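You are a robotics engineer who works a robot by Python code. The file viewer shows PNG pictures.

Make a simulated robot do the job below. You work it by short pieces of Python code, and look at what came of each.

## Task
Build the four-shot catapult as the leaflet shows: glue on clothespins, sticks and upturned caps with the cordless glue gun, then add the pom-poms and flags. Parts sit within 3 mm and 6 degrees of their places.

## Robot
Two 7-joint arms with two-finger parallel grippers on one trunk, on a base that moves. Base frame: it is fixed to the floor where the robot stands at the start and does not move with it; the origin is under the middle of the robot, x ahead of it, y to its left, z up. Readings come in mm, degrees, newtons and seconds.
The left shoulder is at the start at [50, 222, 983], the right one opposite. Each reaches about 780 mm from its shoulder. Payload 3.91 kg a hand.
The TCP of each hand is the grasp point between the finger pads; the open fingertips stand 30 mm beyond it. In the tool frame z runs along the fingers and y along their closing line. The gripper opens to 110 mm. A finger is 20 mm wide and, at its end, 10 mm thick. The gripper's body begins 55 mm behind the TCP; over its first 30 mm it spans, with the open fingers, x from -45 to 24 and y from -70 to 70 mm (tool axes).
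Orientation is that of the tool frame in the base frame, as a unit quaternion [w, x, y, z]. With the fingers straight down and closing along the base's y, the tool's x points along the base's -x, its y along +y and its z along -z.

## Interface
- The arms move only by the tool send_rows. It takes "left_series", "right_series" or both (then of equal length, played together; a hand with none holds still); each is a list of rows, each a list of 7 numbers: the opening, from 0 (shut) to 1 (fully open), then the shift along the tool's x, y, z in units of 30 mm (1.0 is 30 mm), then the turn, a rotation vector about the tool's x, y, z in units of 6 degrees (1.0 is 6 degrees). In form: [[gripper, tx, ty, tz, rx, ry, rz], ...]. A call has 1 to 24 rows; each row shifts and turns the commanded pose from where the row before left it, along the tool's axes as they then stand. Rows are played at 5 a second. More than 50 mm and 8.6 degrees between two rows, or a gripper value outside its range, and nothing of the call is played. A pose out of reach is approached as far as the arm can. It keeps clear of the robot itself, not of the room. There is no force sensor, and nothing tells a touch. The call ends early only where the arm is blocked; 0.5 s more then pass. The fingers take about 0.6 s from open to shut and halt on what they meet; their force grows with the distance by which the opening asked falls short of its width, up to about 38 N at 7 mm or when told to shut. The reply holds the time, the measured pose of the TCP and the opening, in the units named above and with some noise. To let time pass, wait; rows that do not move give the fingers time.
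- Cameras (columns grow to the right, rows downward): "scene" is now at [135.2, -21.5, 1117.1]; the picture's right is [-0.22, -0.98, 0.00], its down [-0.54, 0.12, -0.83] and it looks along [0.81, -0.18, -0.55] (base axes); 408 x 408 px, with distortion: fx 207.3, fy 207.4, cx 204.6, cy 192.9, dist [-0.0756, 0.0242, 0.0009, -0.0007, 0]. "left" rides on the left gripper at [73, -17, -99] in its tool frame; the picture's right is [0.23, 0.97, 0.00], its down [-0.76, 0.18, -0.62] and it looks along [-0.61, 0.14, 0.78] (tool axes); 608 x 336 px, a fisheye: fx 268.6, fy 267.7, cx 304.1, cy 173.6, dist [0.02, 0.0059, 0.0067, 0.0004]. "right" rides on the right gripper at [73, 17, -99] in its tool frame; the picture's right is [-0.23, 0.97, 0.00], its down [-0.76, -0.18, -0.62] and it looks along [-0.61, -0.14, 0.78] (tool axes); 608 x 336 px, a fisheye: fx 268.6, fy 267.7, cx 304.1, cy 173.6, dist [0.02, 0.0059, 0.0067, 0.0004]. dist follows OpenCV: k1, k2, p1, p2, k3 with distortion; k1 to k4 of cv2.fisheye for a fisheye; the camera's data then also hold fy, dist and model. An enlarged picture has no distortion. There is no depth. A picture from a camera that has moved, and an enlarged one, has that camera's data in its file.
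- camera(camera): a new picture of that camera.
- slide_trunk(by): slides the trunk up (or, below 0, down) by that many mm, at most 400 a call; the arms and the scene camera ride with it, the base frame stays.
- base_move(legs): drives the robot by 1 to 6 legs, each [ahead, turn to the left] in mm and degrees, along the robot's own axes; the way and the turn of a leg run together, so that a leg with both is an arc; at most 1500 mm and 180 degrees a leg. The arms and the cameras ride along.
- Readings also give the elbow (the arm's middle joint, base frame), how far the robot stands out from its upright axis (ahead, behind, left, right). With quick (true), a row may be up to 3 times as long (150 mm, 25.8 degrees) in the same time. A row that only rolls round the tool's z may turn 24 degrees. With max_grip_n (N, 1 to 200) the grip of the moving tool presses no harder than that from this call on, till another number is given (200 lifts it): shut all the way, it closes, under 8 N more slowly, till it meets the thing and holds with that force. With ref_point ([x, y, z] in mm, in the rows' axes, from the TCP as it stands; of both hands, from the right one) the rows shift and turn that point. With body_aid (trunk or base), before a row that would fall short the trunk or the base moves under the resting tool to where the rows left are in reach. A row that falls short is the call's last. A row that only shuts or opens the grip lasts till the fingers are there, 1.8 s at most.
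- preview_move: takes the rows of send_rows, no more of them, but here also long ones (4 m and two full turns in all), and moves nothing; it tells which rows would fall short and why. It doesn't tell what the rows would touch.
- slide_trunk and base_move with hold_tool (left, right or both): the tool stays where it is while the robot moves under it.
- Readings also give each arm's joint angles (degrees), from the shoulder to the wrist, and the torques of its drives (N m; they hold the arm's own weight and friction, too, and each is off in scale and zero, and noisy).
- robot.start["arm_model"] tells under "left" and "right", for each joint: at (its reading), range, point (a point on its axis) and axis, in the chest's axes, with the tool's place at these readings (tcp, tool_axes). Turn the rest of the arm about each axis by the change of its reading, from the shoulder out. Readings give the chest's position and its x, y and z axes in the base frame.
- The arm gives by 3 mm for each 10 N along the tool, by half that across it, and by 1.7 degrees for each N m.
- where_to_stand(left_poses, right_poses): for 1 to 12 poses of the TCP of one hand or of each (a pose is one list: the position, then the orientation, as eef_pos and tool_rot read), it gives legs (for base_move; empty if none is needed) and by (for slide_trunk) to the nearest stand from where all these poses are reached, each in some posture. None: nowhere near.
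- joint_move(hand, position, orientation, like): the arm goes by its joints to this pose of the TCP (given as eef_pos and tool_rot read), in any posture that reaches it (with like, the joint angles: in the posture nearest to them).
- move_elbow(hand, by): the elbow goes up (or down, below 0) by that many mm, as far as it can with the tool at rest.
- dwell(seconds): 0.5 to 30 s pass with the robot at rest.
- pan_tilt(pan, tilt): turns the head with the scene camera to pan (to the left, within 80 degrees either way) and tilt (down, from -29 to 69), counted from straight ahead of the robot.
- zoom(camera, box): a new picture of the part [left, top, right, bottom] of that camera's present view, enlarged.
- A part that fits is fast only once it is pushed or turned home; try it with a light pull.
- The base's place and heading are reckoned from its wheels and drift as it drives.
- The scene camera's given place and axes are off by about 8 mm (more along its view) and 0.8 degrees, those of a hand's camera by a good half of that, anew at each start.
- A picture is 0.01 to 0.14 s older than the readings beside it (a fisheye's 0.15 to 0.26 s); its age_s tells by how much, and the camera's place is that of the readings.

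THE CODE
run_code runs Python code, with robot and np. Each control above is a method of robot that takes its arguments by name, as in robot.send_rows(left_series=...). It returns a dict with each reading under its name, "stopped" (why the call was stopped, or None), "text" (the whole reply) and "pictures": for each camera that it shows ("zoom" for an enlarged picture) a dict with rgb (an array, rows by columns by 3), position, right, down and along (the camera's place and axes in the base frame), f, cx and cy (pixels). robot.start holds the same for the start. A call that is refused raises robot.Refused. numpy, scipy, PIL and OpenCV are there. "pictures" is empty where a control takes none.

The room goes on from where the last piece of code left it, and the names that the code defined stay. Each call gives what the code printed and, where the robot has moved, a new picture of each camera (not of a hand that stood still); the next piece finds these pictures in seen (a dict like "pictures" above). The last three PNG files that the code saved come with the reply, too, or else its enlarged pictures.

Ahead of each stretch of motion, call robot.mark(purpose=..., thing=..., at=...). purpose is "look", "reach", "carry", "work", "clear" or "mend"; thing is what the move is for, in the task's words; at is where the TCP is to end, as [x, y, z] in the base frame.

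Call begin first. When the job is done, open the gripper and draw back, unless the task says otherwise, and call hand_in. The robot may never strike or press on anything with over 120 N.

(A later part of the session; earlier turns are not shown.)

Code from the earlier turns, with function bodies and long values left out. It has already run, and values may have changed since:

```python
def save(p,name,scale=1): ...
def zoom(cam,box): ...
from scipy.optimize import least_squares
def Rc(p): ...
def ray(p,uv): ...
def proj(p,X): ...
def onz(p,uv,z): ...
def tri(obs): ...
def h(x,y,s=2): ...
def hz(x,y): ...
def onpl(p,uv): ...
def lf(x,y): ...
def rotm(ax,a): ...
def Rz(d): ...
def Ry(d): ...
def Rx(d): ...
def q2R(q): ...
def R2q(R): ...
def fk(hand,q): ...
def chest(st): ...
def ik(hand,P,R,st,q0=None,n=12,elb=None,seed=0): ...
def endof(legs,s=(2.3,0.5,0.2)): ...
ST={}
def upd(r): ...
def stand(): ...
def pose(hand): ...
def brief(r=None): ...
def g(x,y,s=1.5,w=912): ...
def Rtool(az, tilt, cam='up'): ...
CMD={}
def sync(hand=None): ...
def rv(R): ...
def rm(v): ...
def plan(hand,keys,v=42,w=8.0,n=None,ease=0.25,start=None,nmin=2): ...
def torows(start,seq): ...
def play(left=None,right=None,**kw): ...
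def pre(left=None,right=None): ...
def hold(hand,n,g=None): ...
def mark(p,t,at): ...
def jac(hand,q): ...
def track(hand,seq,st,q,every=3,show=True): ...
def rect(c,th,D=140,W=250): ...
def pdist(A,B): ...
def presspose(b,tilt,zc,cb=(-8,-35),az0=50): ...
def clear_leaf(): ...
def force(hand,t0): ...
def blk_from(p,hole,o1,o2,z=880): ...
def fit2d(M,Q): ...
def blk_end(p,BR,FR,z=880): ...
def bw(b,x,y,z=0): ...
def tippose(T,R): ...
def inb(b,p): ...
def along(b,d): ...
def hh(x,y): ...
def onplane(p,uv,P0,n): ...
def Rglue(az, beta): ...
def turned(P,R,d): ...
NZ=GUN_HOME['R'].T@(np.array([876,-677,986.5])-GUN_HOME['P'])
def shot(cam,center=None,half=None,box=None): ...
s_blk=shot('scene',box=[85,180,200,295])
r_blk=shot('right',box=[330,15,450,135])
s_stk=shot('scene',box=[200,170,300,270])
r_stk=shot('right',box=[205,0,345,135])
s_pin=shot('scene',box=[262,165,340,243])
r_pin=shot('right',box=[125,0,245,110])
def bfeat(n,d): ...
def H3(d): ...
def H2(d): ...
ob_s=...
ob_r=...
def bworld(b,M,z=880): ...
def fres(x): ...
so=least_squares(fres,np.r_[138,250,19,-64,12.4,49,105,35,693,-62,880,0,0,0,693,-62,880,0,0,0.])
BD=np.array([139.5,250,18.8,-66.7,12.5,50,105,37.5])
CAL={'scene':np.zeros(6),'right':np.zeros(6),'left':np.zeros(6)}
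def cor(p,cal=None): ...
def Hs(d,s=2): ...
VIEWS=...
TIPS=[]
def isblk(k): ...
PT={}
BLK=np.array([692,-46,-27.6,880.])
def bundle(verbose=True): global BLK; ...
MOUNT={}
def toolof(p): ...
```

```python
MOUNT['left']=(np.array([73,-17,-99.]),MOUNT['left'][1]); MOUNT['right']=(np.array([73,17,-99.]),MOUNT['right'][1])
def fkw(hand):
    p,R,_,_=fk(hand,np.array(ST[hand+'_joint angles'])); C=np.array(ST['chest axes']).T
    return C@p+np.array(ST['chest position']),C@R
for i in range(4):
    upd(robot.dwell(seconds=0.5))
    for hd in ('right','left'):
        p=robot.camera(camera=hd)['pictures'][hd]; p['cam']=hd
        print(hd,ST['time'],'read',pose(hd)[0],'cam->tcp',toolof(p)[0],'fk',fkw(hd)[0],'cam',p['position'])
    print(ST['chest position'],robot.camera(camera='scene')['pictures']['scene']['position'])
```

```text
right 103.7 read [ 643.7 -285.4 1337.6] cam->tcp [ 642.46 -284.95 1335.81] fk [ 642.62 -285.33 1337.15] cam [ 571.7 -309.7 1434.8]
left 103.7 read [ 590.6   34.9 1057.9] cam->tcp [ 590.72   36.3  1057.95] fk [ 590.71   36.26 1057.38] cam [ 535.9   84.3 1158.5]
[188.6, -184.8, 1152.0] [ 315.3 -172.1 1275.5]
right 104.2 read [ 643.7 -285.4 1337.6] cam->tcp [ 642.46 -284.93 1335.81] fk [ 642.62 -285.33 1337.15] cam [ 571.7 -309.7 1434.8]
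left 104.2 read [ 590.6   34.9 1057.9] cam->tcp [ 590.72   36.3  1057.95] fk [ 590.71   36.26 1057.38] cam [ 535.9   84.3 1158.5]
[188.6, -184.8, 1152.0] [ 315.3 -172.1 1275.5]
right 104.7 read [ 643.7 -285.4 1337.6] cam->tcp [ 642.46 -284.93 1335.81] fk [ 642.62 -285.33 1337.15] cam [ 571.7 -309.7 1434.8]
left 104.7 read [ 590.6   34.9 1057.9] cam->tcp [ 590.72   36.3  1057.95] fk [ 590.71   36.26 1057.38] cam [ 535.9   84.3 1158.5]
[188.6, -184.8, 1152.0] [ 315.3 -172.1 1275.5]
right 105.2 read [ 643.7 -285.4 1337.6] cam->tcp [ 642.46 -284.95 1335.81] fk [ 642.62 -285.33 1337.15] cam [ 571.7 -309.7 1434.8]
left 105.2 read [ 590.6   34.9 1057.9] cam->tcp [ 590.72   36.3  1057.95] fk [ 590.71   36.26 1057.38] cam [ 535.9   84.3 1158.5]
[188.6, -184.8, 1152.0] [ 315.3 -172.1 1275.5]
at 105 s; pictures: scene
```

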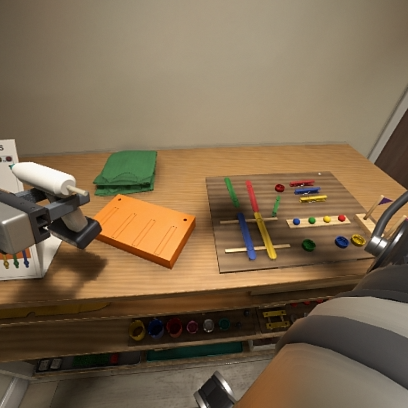

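```python
def pose2(hand):
    p=dict(robot.camera(camera=hand)['pictures'][hand]); p['cam']=hand; P,R=toolof(p)
    u,_,vt=np.linalg.svd(R); return P,u@vt
def sync2(hand): CMD[hand]=pose2(hand)
sync2('left'); sync2('right')
q0=np.array(ST['right_joint angles']); c,C=chest(stand())
Ph,Rh=np.array([787,-548,985.]),Rtool(88.5,0,'up')
for like in ([60,65,-50,70,-105,100,-75],[85,65,-85,70,-90,90,-75],[20,70,-10,70,-110,100,-75]):
    o=ik('right',Ph,Rh,stand(),q0=np.array(like,float))[0]; print(o)
    print(np.array([np.r_[C@(lambda f:f[0]+30*f[1][:,2])(fk('right',q0+(o[0]-q0)*t))+c] for t in np.linspace(0,1,6)]).T)
qh=ik('right',Ph,Rh,stand(),q0=np.array([60,65,-50,70,-105,100,-75.]))[0][0]
sq=plan('right',[([787,-556,884],),([770,-500,990],),([680,-250,980],Rtool(0,0,'up')),(bw(BLK,-22,-90,914),Rtool(-27.5,0,'up')),(bw(BLK,-22,90,914),),([600,-540,890],Rtool(0,0,'up')),([600,-590,890],Rtool(0,0,'up')),([810,-380,885],Rtool(180,0,'up'))],start=(Ph,Rh,0))
track('right',sq,stand(),qh,5)
```

```text
(array([ 57.99,  97.46, -58.72,  78.83, -86.03,  90.27, -73.5 ]), np.float64(0.000488366803720231), array([ 503.63, -603.24, 1172.19]), array([ 787., -548., 1175.]))
[[ 647.19  698.42  730.66  751.39  768.27  787.  ]
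 [-285.54 -390.29 -482.83 -542.37 -561.89 -548.  ]
 [1307.22 1281.18 1220.04 1132.84 1038.2   955.  ]]
(array([ 83.93,  96.28, -80.38,  78.84, -90.04,  93.65, -73.39]), np.float64(0.0002833877296476729), array([ 504.28, -603.61, 1156.59]), array([ 787., -548., 1175.]))
[[ 647.19  692.01  714.86  732.35  755.14  787.  ]
 [-285.54 -415.03 -521.03 -574.81 -576.35 -548.  ]
 [1307.22 1286.64 1216.84 1117.2  1021.04  955.  ]]
(array([  -9.16,   75.08,   33.54,   78.82, -110.26,  109.74,  -76.32]), np.float64(0.0016922893999961536), array([ 515.78, -587.3 , 1084.15]), array([ 787., -548., 1175.]))
[[ 647.19  706.15  753.01  783.89  795.79  787.  ]
 [-285.54 -347.46 -408.15 -464.13 -511.83 -548.  ]
 [1307.22 1268.09 1210.3  1136.09 1049.27  955.  ]]
[ 784.53 -547.64  906.91] [ 51  96 -67  79 -83  75 -74] 0.0 [ 509.4  -600.18 1166.91]
[ 755.92 -457.72  989.71] [ 54  97 -53  97 -86  91 -38] 0.0 [ 505.77 -601.8  1174.46]
[ 725.28 -372.21  987.2 ] [ 53  90 -48 109 -88  95  13] 0.0 [ 532.08 -585.4  1153.02]
[ 688.16 -272.13  981.52] [ 63  74 -55 117 -93 101  66] 0.0 [ 582.32 -535.4  1118.13]
[ 630.82 -132.5   916.59] [  72   50  -77  114 -101   94  119] 0.0 [ 636.88 -420.73 1090.9 ]
[707.31  37.3  914.  ] [ 83  16 -87  62 -96  88 106] 0.0 [ 632.03 -241.11 1117.42]
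[695.67 -16.4  910.43] [ 85  27 -93  79 -93  85 105] 0.0 [ 648.61 -299.85 1128.68]
[ 650.74 -198.01  900.83] [ 85  63 -97 118 -97  81 101] 0.0 [ 619.9  -481.37 1136.84]
[ 609.46 -419.62  892.02] [ 76 111 -96 132 -99  73  60] 0.0 [ 435.21 -632.19 1170.39]
[ 600.06 -590.    890.  ] [ 70 129 -98 114 -87  63  12] 0.0 [ 346.76 -638.04 1209.96]
[ 608.64 -588.35  889.79] [ 65 128 -96 113 -85  61 -20] 0.0 [ 360.56 -636.02 1219.59]
[ 631.42 -578.39  889.25] [ 62 123 -93 110 -84  61 -51] 0.0 [ 385.1  -634.63 1218.97]
[ 668.03 -552.52  888.38] [ 60 116 -88 106 -84  63 -79] 0.0 [ 422.26 -630.6  1208.23]
[ 718.07 -503.14  887.19] [  59  104  -80  101  -86   68 -105] 0.0 [ 474.76 -616.85 1183.16]
[ 781.18 -422.62  885.69] [  60   86  -73   91  -92   78 -130] 0.0 [ 544.29 -575.45 1138.01]
[ 810. -380.  885.] [  64   77  -73   84  -95   81 -141] 0.0 [ 575.88 -543.06 1119.25]
at 105 s; pictures: none, as the robot has not moved
```

```python
mark('reach','blue clothespin',[787,-553,884])
upd(robot.joint_move(hand='right',position=Ph.tolist(),orientation=R2q(Rh),like=[70,97,-69,79,-88,92,-73])); sync2('right'); brief(); print(CMD['right'][0])
r2a=shot('right',box=[150,0,450,230]); save(r2a,'a.png',2)
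r2b=shot('right',box=[400,0,608,208]); save(r2b,'b.png',2)
r2c=shot('right',box=[20,0,228,208]); save(r2c,'c.png',2)
```

```text
t 108.7 stopped None base [193.2, -185.0, 32.5] chest [188.9, -184.8, 1149.1]
left [ 590.6   34.8 1058. ] z [0.839, -0.444, -0.316] x [0.277, -0.151, 0.949] gap 53.5 q [88.7, 41.1, -95.1, 118.5, -143.3, 21.7, 53.0] elbow [215.3, 308.1, 1144.1]
right [ 787.4 -547.8  985.5] z [0.003, 0.003, -1.0] x [0.025, 1.0, 0.003] gap 110.2 q [61.1, 96.3, -60.2, 77.5, -87.2, 91.5, -74.0] elbow [503.7, -602.7, 1165.5]
[ 787.2  -546.66  984.29]
at 109 s; pictures: scene, right, a.png, b.png, c.png
```

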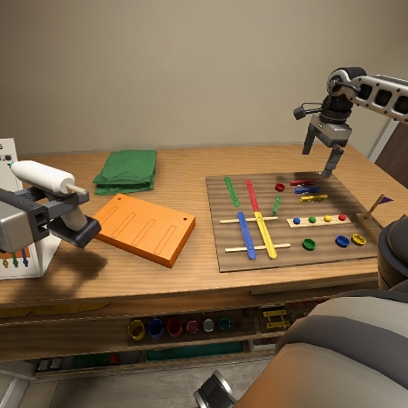

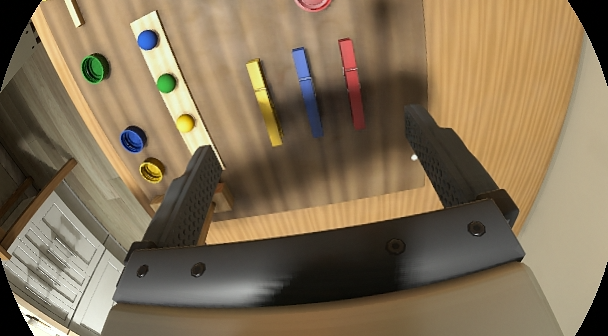

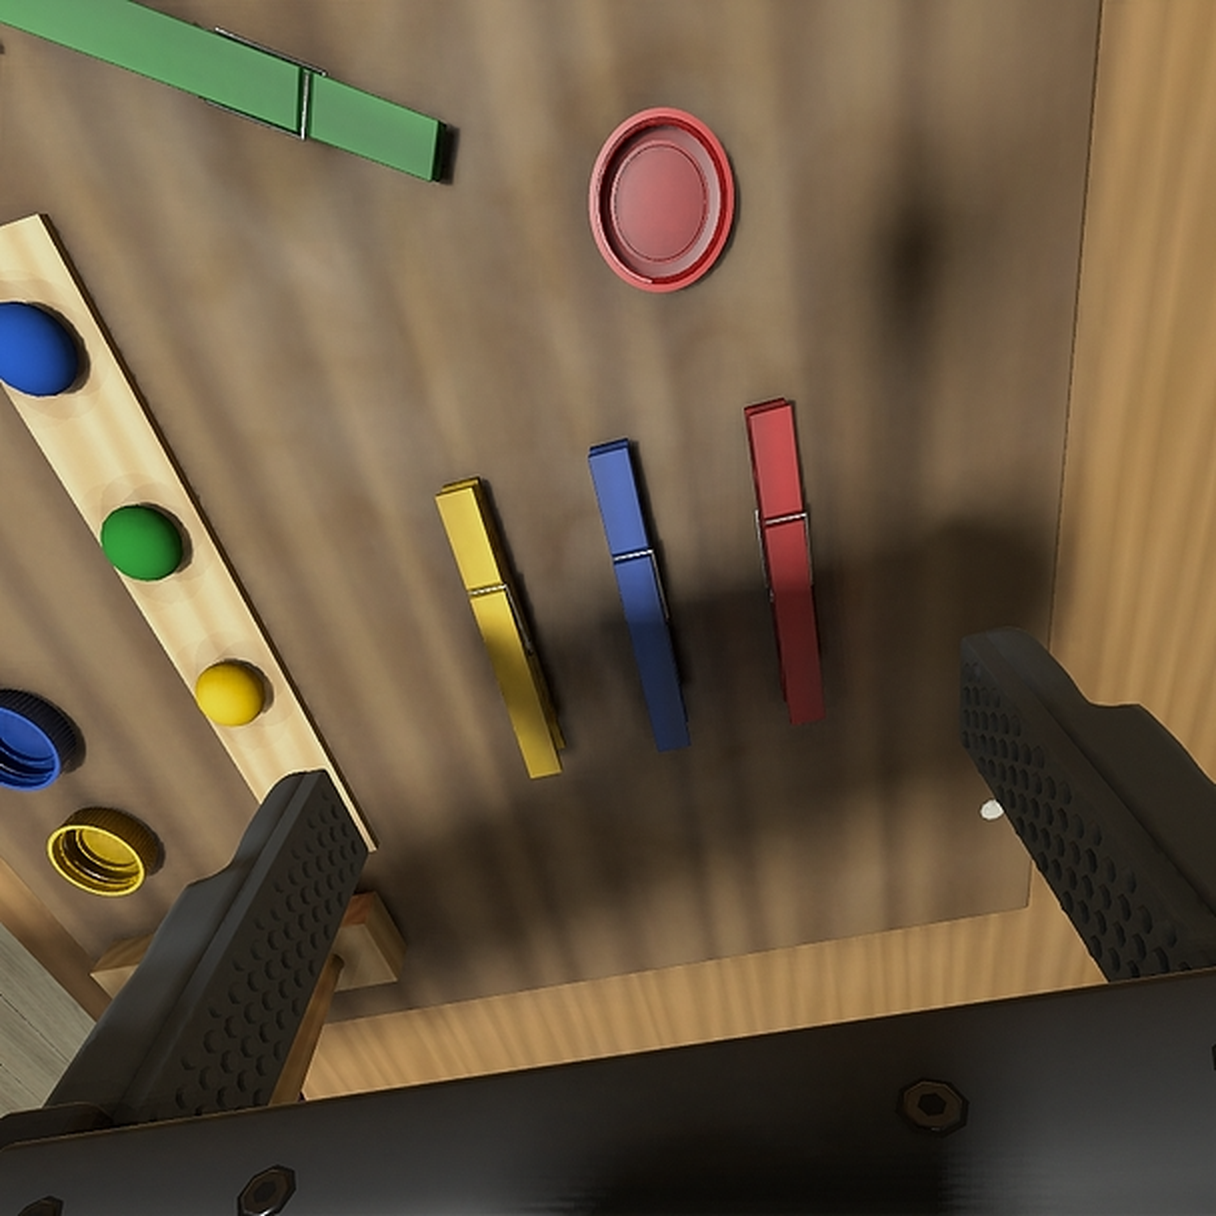

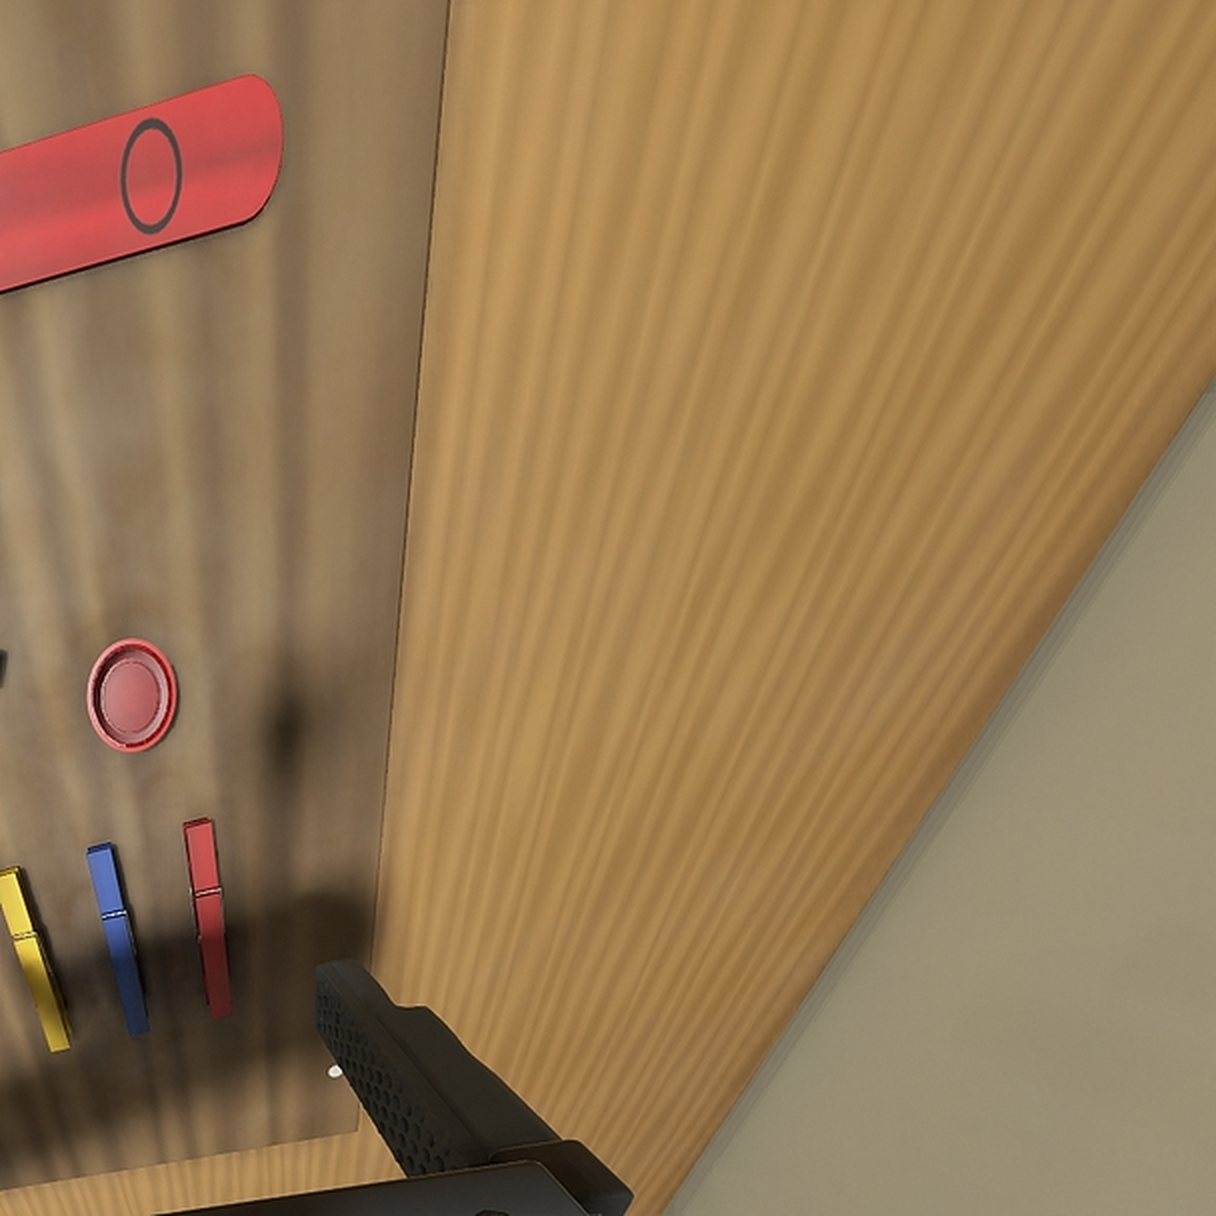

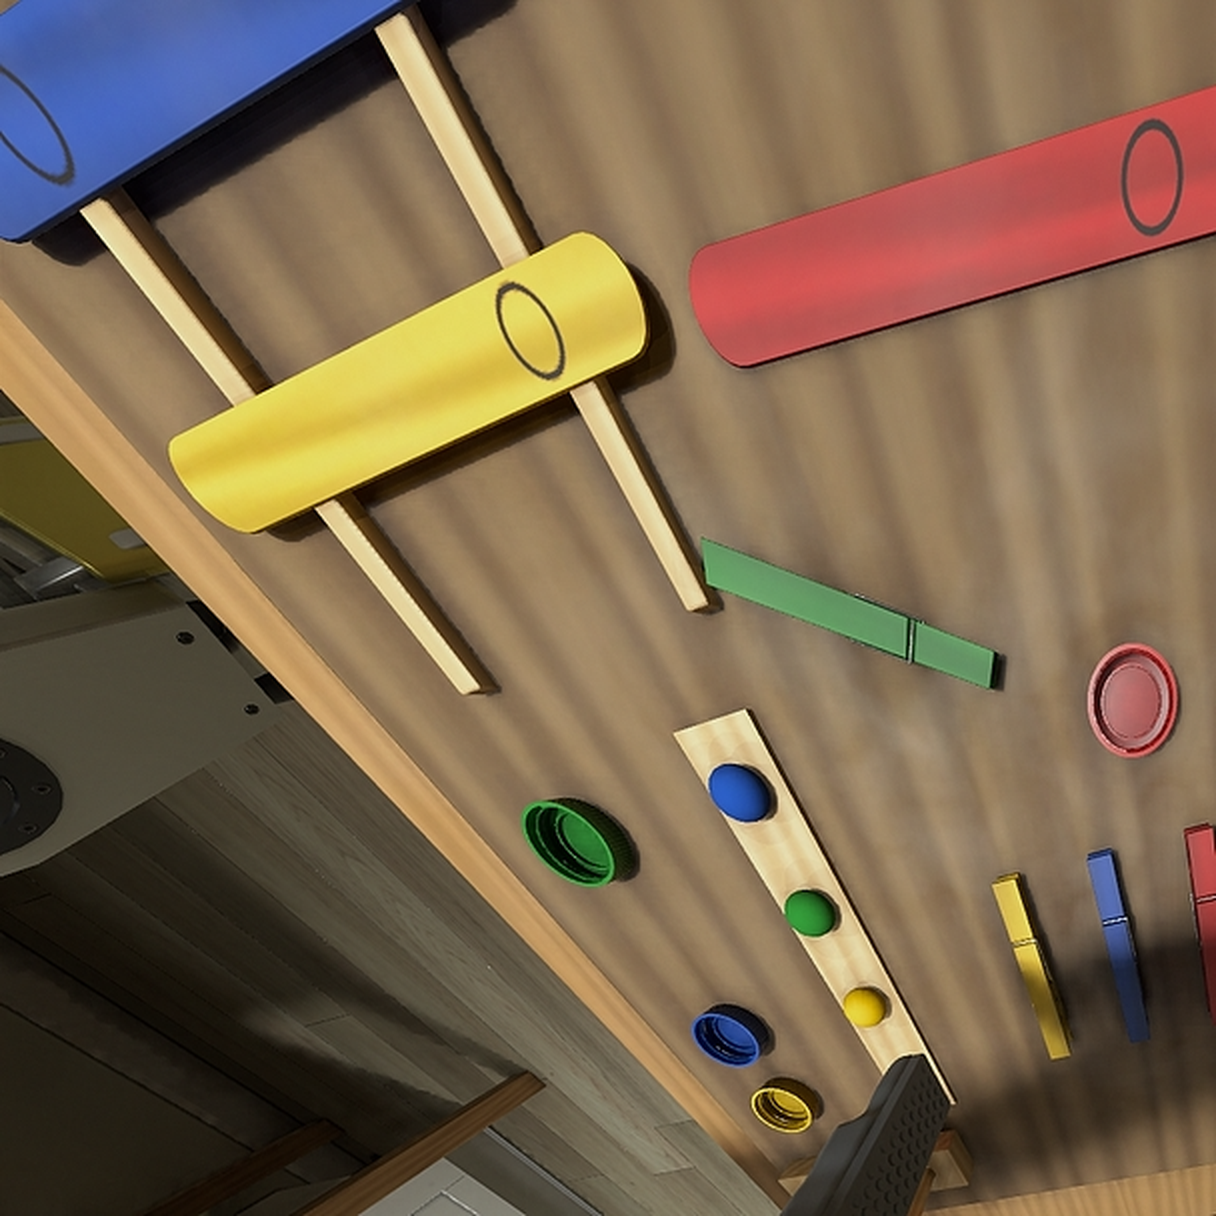

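```python
VIEWS+=[(r2a,H2(dict(pyNn=(436,497),pyNf=(473,487),pyTn=(530,779),pyTf=(561,773),pbNn=(588,458),pbNf=(627,448),pbTn=(659,752),pbTf=(690,745),prNn=(745,417),prNf=(787,406),prTn=(792,725),prTf=(823,718),pgNl=(439,122),pgNr=(432,181),stripBL=(40,213),pomg=(141,542),pomy=(229,693),boardBR=(1028,906),drop=(991,810)))),
 (r2b,H2(dict(ringr=(152,176)))),
 (r2c,H2(dict(ringr=(1152,177),ringy=(531,331),stripBL=(749,709),stripFL=(673,733),pgTl=(701,537),pgTr=(706,583),pgNl=(993,650),pgNr=(990,688),pomb=(739,792),pomg=(810,912),pomy=(864,1007))))]
bundle()
def tipcheck(p,uvs):
    P,R=toolof(p); q=cor(p)
    for uv in uvs: print(R.T@(onplane(q,h(*uv),P+30*R[:,2],R[:,2])-P))
tipcheck(r2a,[(327,771),(368,848),(961,642),(960,742)])
for k in sorted(PT):
    if k[:2] in('pb','pg') or k[0] in 'rbd': print(k,PT[k])
```

```text
scene 103.2 20 rms px 0.22 [] [ 0.01 -0.02  0.01 -0.08  0.14  0.1 ]
right 103.2 20 rms px 0.43 [] [ 0.    0.05 -0.09  0.02 -0.17 -0.15]
right 103.2 20 rms px 0.40 [] [ 0.    0.05 -0.09  0.02 -0.17 -0.15]
right 103.2 11 rms px 0.30 [] [ 0.    0.05 -0.09  0.02 -0.17 -0.15]
scene 103.2 23 rms px 0.65 ['prNn'] [ 0.01 -0.02  0.01 -0.08  0.14  0.1 ]
scene 103.2 5 rms px 0.38 [] [ 0.01 -0.02  0.01 -0.08  0.14  0.1 ]
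right 108.7 19 rms px 0.29 [] [-0.01 -0.06  0.05 -0.09  0.18  0.02]
right 108.7 1 rms px 0.12 [] [-0.01 -0.06  0.05 -0.09  0.18  0.02]
right 108.7 11 rms px 0.37 [] [-0.01 -0.06  0.05 -0.09  0.18  0.02]
scene [ 3.28 -5.86  3.36 -5.36  9.48  6.98] 
right [-0.98 -0.54 -4.07 -2.12  0.36 -3.86] +- [1.05 1.33 1.22 2.35 4.13 5.05] 
block [691.26 -48.5  -27.59 879.77] +- [2.58 0.72 0.36 0.97]
[  7.33 -56.77  30.  ]
[-11.17 -56.84  30.  ]
[ 6.97 57.46 30.  ]
[-12.68  57.61  30.  ]
boardBL [ 908.47 -242.33  849.77]
boardBR [ 900.15 -712.89  848.35]
drop [ 885.14 -661.18  850.88]
pbNf [ 793.35 -517.56  862.23]
pbNn [ 783.53 -517.15  862.73]
pbTf [ 791.54 -600.62  867.76]
pbTn [ 781.76 -600.25  867.88]
pgNl [ 771.59 -450.29  862.57]
pgNr [ 766.84 -458.61  863.31]
pgTl [ 700.97 -407.24  868.18]
pgTr [ 696.2  -415.58  869.31]
ringb [ 597.5  -315.21  860.65]
ringg [ 776.76 -318.14  852.24]
ringr [ 838.61 -380.52  853.3 ]
ringy [ 681.29 -364.52  860.67]
at 109 s; pictures: none, as the robot has not moved
```

```python
TIPS[:]=[(r2a,np.array(h(*uv)),np.array(t)) for uv,t in [((327,771),(9.4,-57,30)),((368,848),(-9.4,-57,30)),((961,642),(9.4,57,30)),((960,742),(-9.4,57,30))]]
bundle(False); print(CAL,BLK)
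def pinpose(c):
    k=[n for n in PT if n.startswith('p'+c) and n[2] in 'NT']; N=np.mean([PT[n] for n in k if n[2]=='N'],0); T=np.mean([PT[n] for n in k if n[2]=='T'],0)
    return (N+T)/2,np.degrees(np.arctan2(*(N-T)[1::-1])),N,T
for c in 'bgyr': print(c,pinpose(c))
cb,az,_,_=pinpose('b'); Rb=Rtool(az,0,'up'); Pb=np.r_[cb[:2]+6*Rb[:2,0],883]
mark('reach','blue clothespin',Pb)
play(right=plan('right',[(Pb+[0,0,55],Rb,0.4),(Pb+[0,0,26],Rb,0.27)],v=22)); print(pose2('right')[0]-CMD['right'][0])
r3=shot('right',box=[210,0,410,200]); save(r3,'a.png',2)
```

```text
{'scene': array([ 6.2 , -4.37,  2.22, -5.31,  3.36,  3.04]), 'right': array([-2.42, -2.35, -4.56, -2.46,  5.56, -8.43]), 'left': array([ 0.,  0., -0.,  0.,  0., -0.])} [688.07 -48.23 -27.19 879.76]
b (array([ 787.45, -557.15,  865.18]), np.float64(89.15457358441695), array([ 788.06, -515.71,  862.54]), array([ 786.84, -598.59,  867.82]))
g (array([ 733.13, -431.93,  865.84]), np.float64(-30.94243281905795), array([ 768.48, -453.13,  863.  ]), array([ 697.77, -410.74,  868.68]))
y (array([ 747.51, -556.51,  865.63]), np.float64(88.97326721885675), array([ 748.25, -515.17,  862.86]), array([ 746.77, -597.84,  868.41]))
r (array([ 826.76, -557.43,  866.16]), np.float64(89.8233779573288), array([ 826.89, -515.78,  864.36]), array([ 826.63, -599.08,  867.96]))
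right t 110.0 at [ 790.  -551.8  908.6] err [ 2.46 -0.65 -0.4 ] rot err [-0.2  0.2 -0.3] gap 30.1 q [54.5, 94.8, -68.3, 75.6, -83.7, 77.5, -75.7] elb [508.9, -598.8, 1161.7]
[1.68 1.12 0.59]
at 110 s; pictures: scene, right, a.png
```

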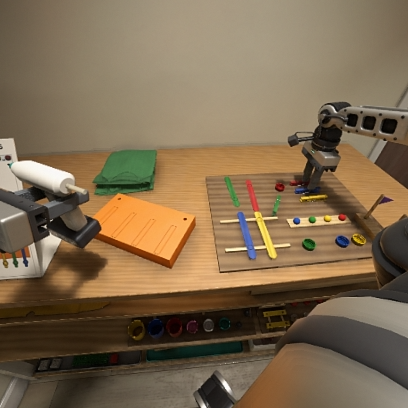

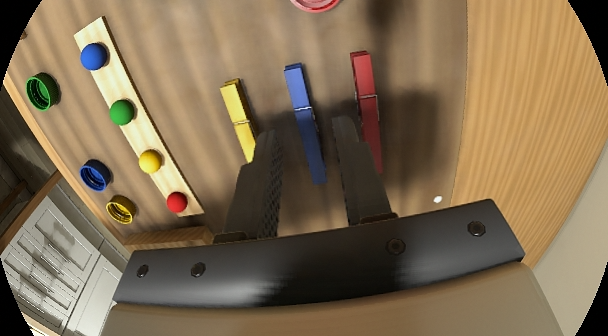

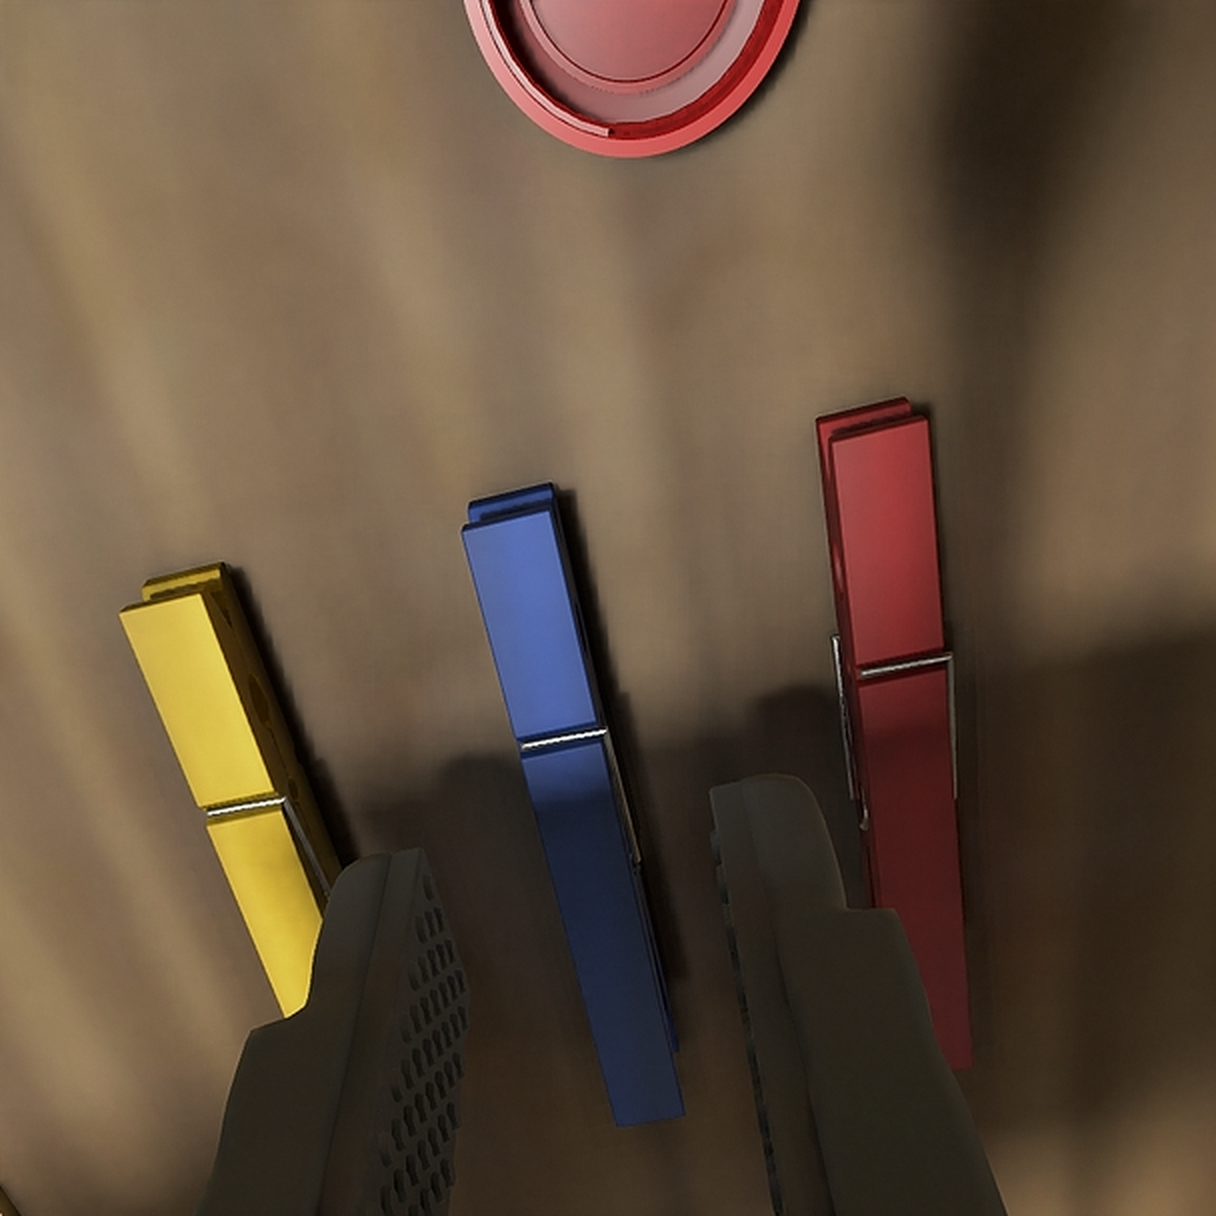

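```python
VIEWS.append((r3,H2(dict(pyNn=(120,614),pyNf=(201,595),pbNn=(463,531),pbNf=(548,512),pbTn=(617,1127),pbTf=(685,1115),prNn=(832,440),prNf=(927,418),prTf=(972,1067)))))
bundle(); tipcheck(r3,[(421,848),(470,1000),(710,790)])
cb,az,N_,T_=pinpose('b'); print(cb,az,N_,T_,PT['boardBR'],PT['boardBL'],PT['drop'],PT['ringr'],PT['ringg'])
Rb=Rtool(az,0,'up'); Pb=np.r_[cb[:2]+6*Rb[:2,0],883.5]
sync2('right')
play(right=plan('right',[(Pb,Rb,0.25)],v=12)); print(pose2('right')[0]-Pb)
```

```text
scene 103.2 20 rms px 0.26 [] [ 0.03 -0.02  0.01 -0.09  0.    0.03]
right 103.2 20 rms px 0.44 [] [ 0.26  0.08  0.07 -0.7   1.   -0.08]
right 103.2 20 rms px 0.46 [] [ 0.26  0.08  0.07 -0.7   1.   -0.08]
right 103.2 11 rms px 0.29 [] [ 0.26  0.08  0.07 -0.7   1.   -0.08]
scene 103.2 23 rms px 0.63 [] [ 0.03 -0.02  0.01 -0.09  0.    0.03]
scene 103.2 5 rms px 0.37 [] [ 0.03 -0.02  0.01 -0.09  0.    0.03]
right 108.7 19 rms px 0.43 [] [ 0.31 -0.53 -0.2   2.06  0.8  -0.33]
right 108.7 1 rms px 0.09 [] [ 0.31 -0.53 -0.2   2.06  0.8  -0.33]
right 108.7 11 rms px 0.38 [] [ 0.31 -0.53 -0.2   2.06  0.8  -0.33]
right 110.0 9 rms px 0.25 [] [-0.28  1.06  0.36 -2.22 -0.69  0.17]
tip [  9.4 -57.   30. ] [-1.26 -0.76]
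tip [ -9.4 -57.   30. ] [-0.94  0.26]
tip [ 9.4 57.  30. ] [0.78 0.32]
tip [-9.4 57.  30. ] [-0.19 -1.3 ]
scene [ 7.11 -4.31  2.08 -5.79  0.27  1.98] 
right [-2.83 -2.21 -4.32 -1.66  8.27 -9.83] +- [0.53 0.44 0.57 2.19 2.7  2.5 ] 
block [687.25 -47.5  -27.02 879.87] +- [1.5  0.55 0.19 0.72]
[  9.85 -16.21  30.01]
[-11.23 -16.29  30.01]
[ 9.9  15.98 30.01]
[ 788.1  -556.05  864.71] 89.36469611290634 [ 788.56 -514.68  862.22] [ 787.65 -597.41  867.2 ] [ 902.06 -708.39  847.66] [ 905.97 -238.94  849.63] [ 886.65 -657.08  850.19] [ 837.42 -377.63  853.08] [ 775.25 -316.01  851.94]
right t 111.3 at [ 785.9 -552.2  884. ] err [-2.27 -2.15  0.5 ] rot err [-0.1  0.1 -0. ] gap 27.9 q [52.2, 94.0, -70.7, 75.2, -82.7, 72.9, -76.3] elb [512.3, -596.3, 1155.2]
[-2.53 -1.19  0.1 ]
at 111 s; pictures: scene, right
```

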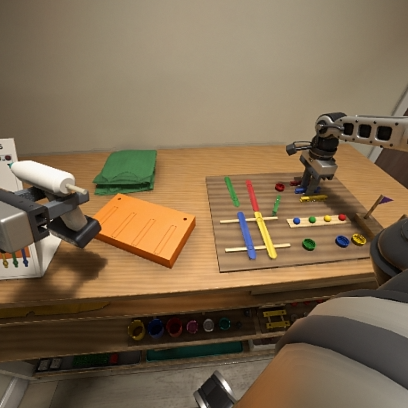

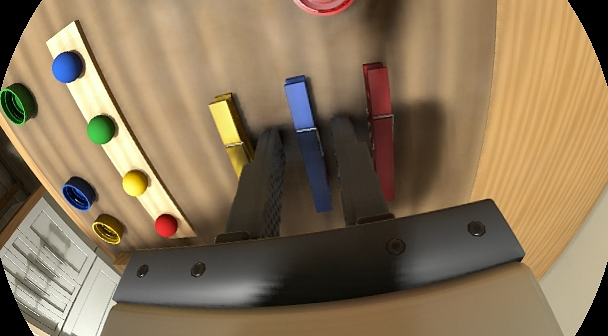

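```python
P,R=CMD['right']
play(right=[(P+[1.5,0,0],R,0.12),(P+[1.5,0,0],R,0.0),(P+[1.5,0,0],R,0.0)])
r4=shot('right',box=[230,40,410,220])
mark('carry','blue clothespin',bw(BLK,-18,-90,913))
play(right=plan('right',[(P+[1.5,3,45],)],v=20))
r5=shot('right',box=[230,40,410,220]); save(np.hstack([r4['rgb'],r5['rgb']]),'a.png',1.5)
s5=shot('scene',center=P+[0,0,25],half=30); save(s5,'b.png',2.5)
```

```text
right t 112.0 at [ 787.3 -552.4  883.3] err [-2.37 -2.35 -0.2 ] rot err [ 0. -0. -0.] gap 9.3 q [52.2, 93.7, -70.6, 74.8, -82.8, 73.1, -76.4] elb [513.4, -594.6, 1155.0]
right t 113.2 at [ 789.  -549.8  929.4] err [-0.67 -2.75  0.9 ] rot err [ 0. -0. -0.] gap 9.3 q [54.9, 95.5, -65.3, 76.6, -84.6, 80.8, -75.4] elb [506.8, -596.4, 1160.5]
at 113 s; pictures: scene, right, a.png, b.png
```

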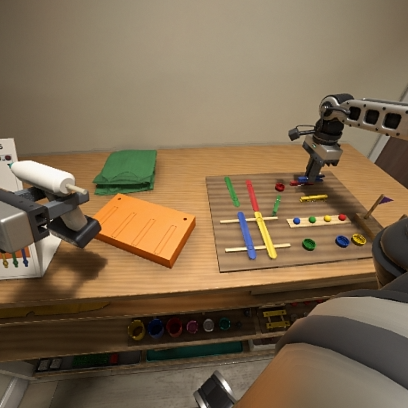

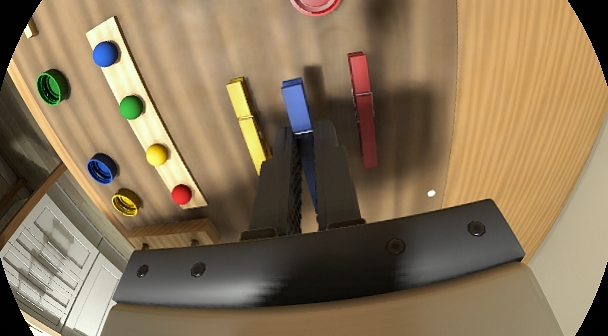

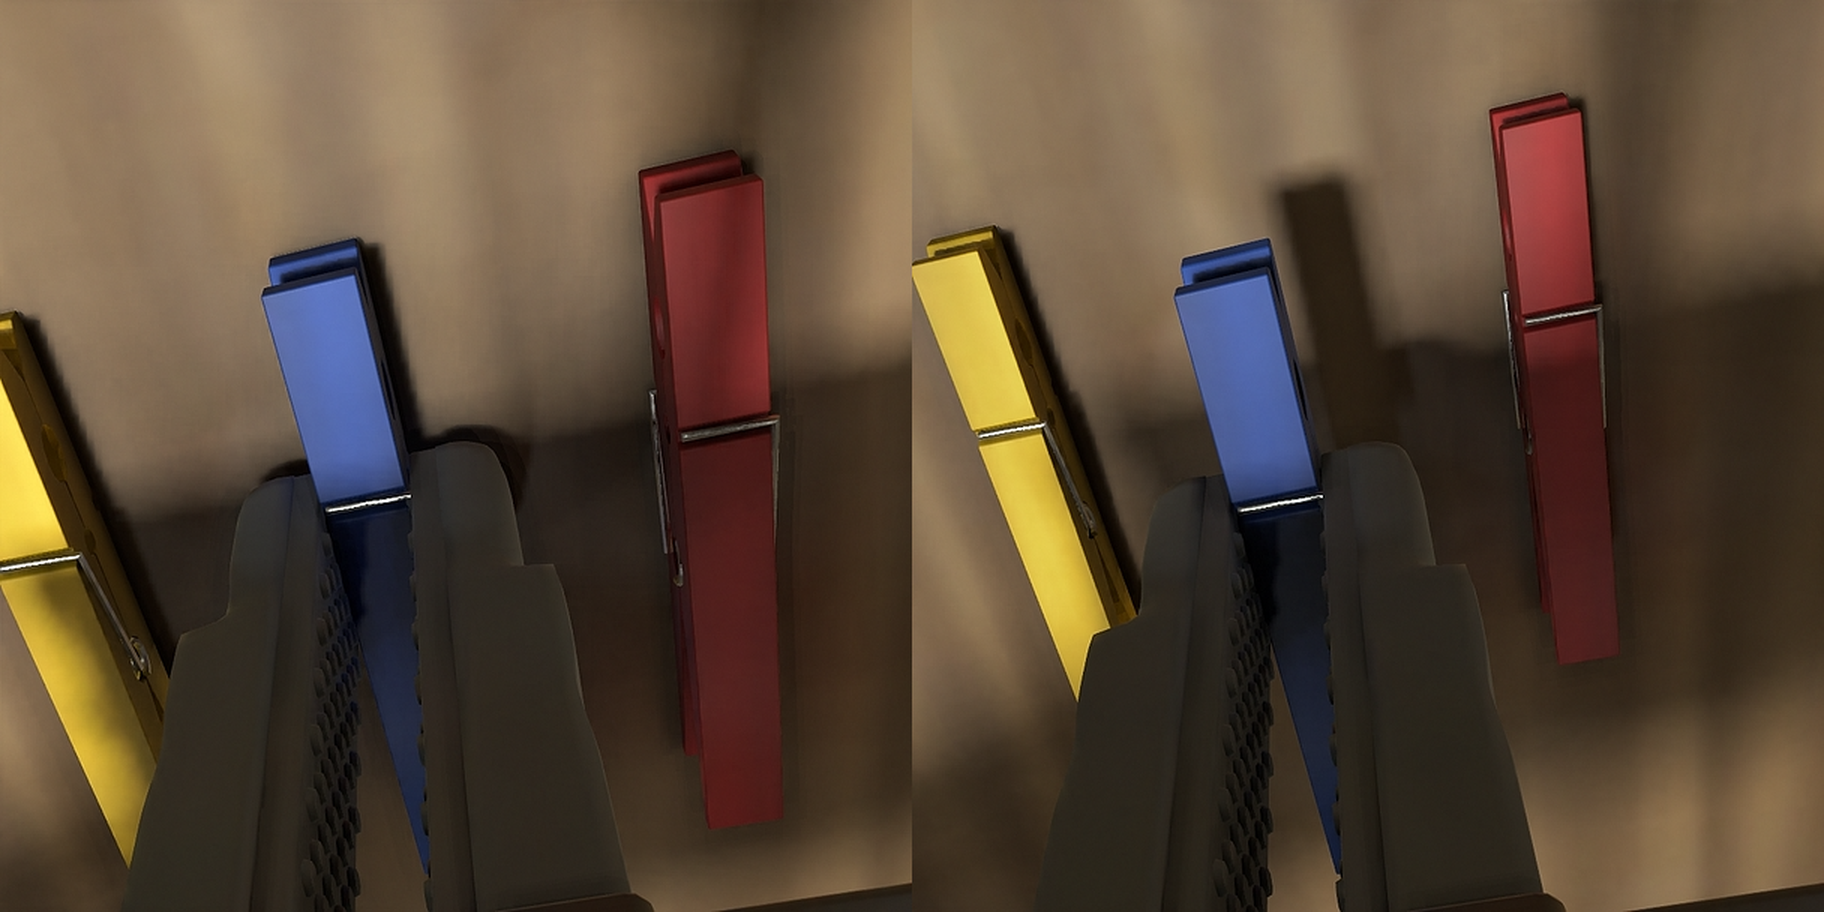

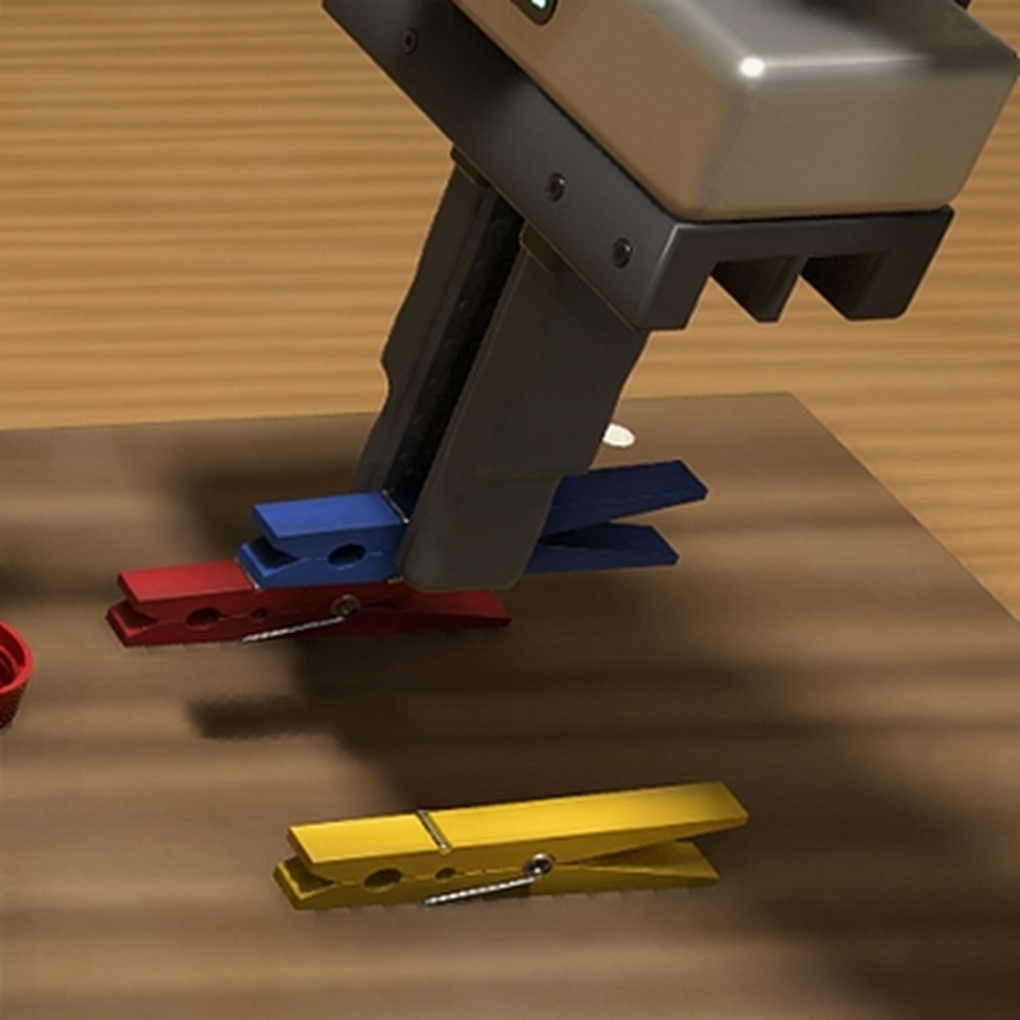

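```python
q5=cor(s5)
for n,uv in [('top nose',(310,864)),('top tail',(748,819)),('bot nose',(297,909)),('bot tail',(718,882)),('groove',(445,851)),('coil',(540,866))]: print(n,onplane(q5,h(*uv,2.5),PT['pyNn']*.5+PT['pyTn']*.5,[1,0,0]))
def intool(p,uv,z):
    P,R=toolof(p); return (onplane(cor(p),uv,P+z*R[:,2],R[:,2])-P)@R
print(intool(r5,[h(263,293,1.5),h(356,272,1.5)],21.1),intool(r5,[h(270,264,1.5),h(359,243,1.5)],30.5))
def caps(hand,P,R,g):
    s=1 if hand=='right' else -1; w=g*55+7
    C=[((0,w,24),(0,w,-55),12),((0,-w,24),(0,-w,-55),12),((-10,-52,-72),(-10,52,-72),36),((0,0,-90),(0,0,-200),48),((80,17*s,-110),(45,0,-150),26)]
    if hand=='left': C=[((0,33,24),(0,33,-55),12),((0,-33,24),(0,-33,-55),12)]+C[2:]+[((38,-60,-12),(38,35,-12),20),((38,-96,-12),(38,80,-12),6),((20,10,-6),(-60,10,20),20),((-76,-35,25),(-76,15,25),32)]
    else: C+=[((-75,0,28),(75,0,28),10)]
    pts=[];rad=[]
    for a,b,r in C:
        pts.append(np.linspace(a,b,7)); rad+=[r]*7
    return np.vstack(pts)@R.T+P,np.array(rad)
def gap2(L=None,Rr=None):
    L=L or hold('left',1); Rr=Rr or hold('right',1); n=max(len(L),len(Rr)); out=[]
    for i in range(n):
        a,ra=caps('left',*L[min(i,len(L)-1)]); b,rb=caps('right',*Rr[min(i,len(Rr)-1)])
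        out.append((np.linalg.norm(a[:,None]-b[None],axis=2)-ra[:,None]-rb[None]).min())
    return np.round(out).astype(int)
def B(x,y,z): return bworld(BLK,[x,y,z],BLK[3])
RGL=Rglue(-40,22)
def noz(X,R=None):
    R=RGL if R is None else R
    return np.array(X,float)-R@NZ,R
RPL=Rtool(BLK[2],0,'up')
WAIT=np.array([690,-300,985.])
sr=plan('right',[([765,-480,985],Rtool(50,0,'up')),(WAIT,RPL)],v=40)
sl=plan('left',[noz(B(-40,-20,130),Rglue(-38,22)@Rz(-25)),noz(B(-24,-90,30))],v=30,w=6)
pre(sl,sr); print(gap2(sl,sr))
```

```text
top nose [ 743.47 -513.76  862.2 ]
top tail [ 743.47 -597.78  866.13]
bot nose [ 743.47 -514.9   850.67]
bot tail [ 743.47 -598.4   850.1 ]
groove [ 743.47 -539.63  863.18]
coil [ 743.47 -560.22  857.59]
[[35.91 -4.99 21.1 ]
 [35.95  4.84 21.1 ]] [[35.6  -4.94 30.5 ]
 [35.71  5.05 30.5 ]]
left 29 rows: every row is in reach
right 16 rows: every row is in reach
[468 460 449 438 412 379 346 314 281 249 218 187 156 127 105  91  85  79  72  64  55  48  39  28  14   7  10  -5  -9]
at 113 s; pictures: scene
```

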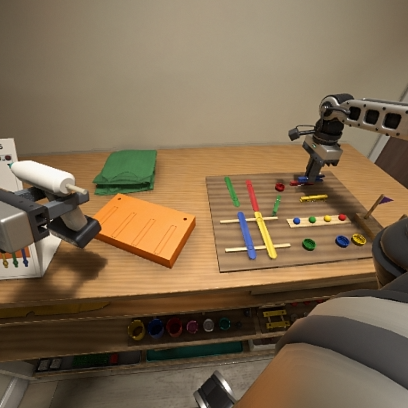

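```python
WAIT=np.array([700,-375,975.])
sr=plan('right',[([770,-500,975],Rtool(55,0,'up')),(WAIT,RPL)],v=40)
sl=plan('left',[noz(B(-30,0,150),Rglue(-36,21)@Rz(35)),noz(B(-24,-90,30))],v=30,w=6.5)
pre(sl,sr); gg=gap2(sl,sr); print(gg)
if gg.min()>25:
    mark('carry','blue clothespin and glue gun',sl[-1][0])
    play(sl,sr)
    l6=shot('left',box=[0,0,300,220]); save(l6,'a.png',1.5)
    s6=shot('scene',center=B(-24,-90,30),half=55); save(s6,'b.png',2.5)
    r6=shot('right',center=B(-24,-90,20),half=60); save(r6,'c.png',1.5)
```

```text
left 15 rows: every row is in reach
right 16 rows: every row is in reach
[462 441 413 382 335 291 250 213 180 150 124 102  85  74  68  61]
left t 116.9 at [ 638.3 -178.7  997.2] err [ 1.32 -1.87  0.88] rot err [-0.   0.1 -0.1] gap 51.1 q [57.5, 1.4, -74.7, 98.9, -143.3, 41.8, 112.8] elb [332.2, 157.0, 994.0]
right t 116.9 at [ 697.5 -377.5  974.4] err [-2.5 -2.5 -0.6] rot err [ 0.1 -0.1  0.2] gap 9.3 q [55.5, 94.9, -54.5, 115.0, -87.1, 89.8, 80.4] elb [509.5, -596.7, 1163.1]
at 117 s; pictures: scene, right, left, a.png, b.png, c.png
```

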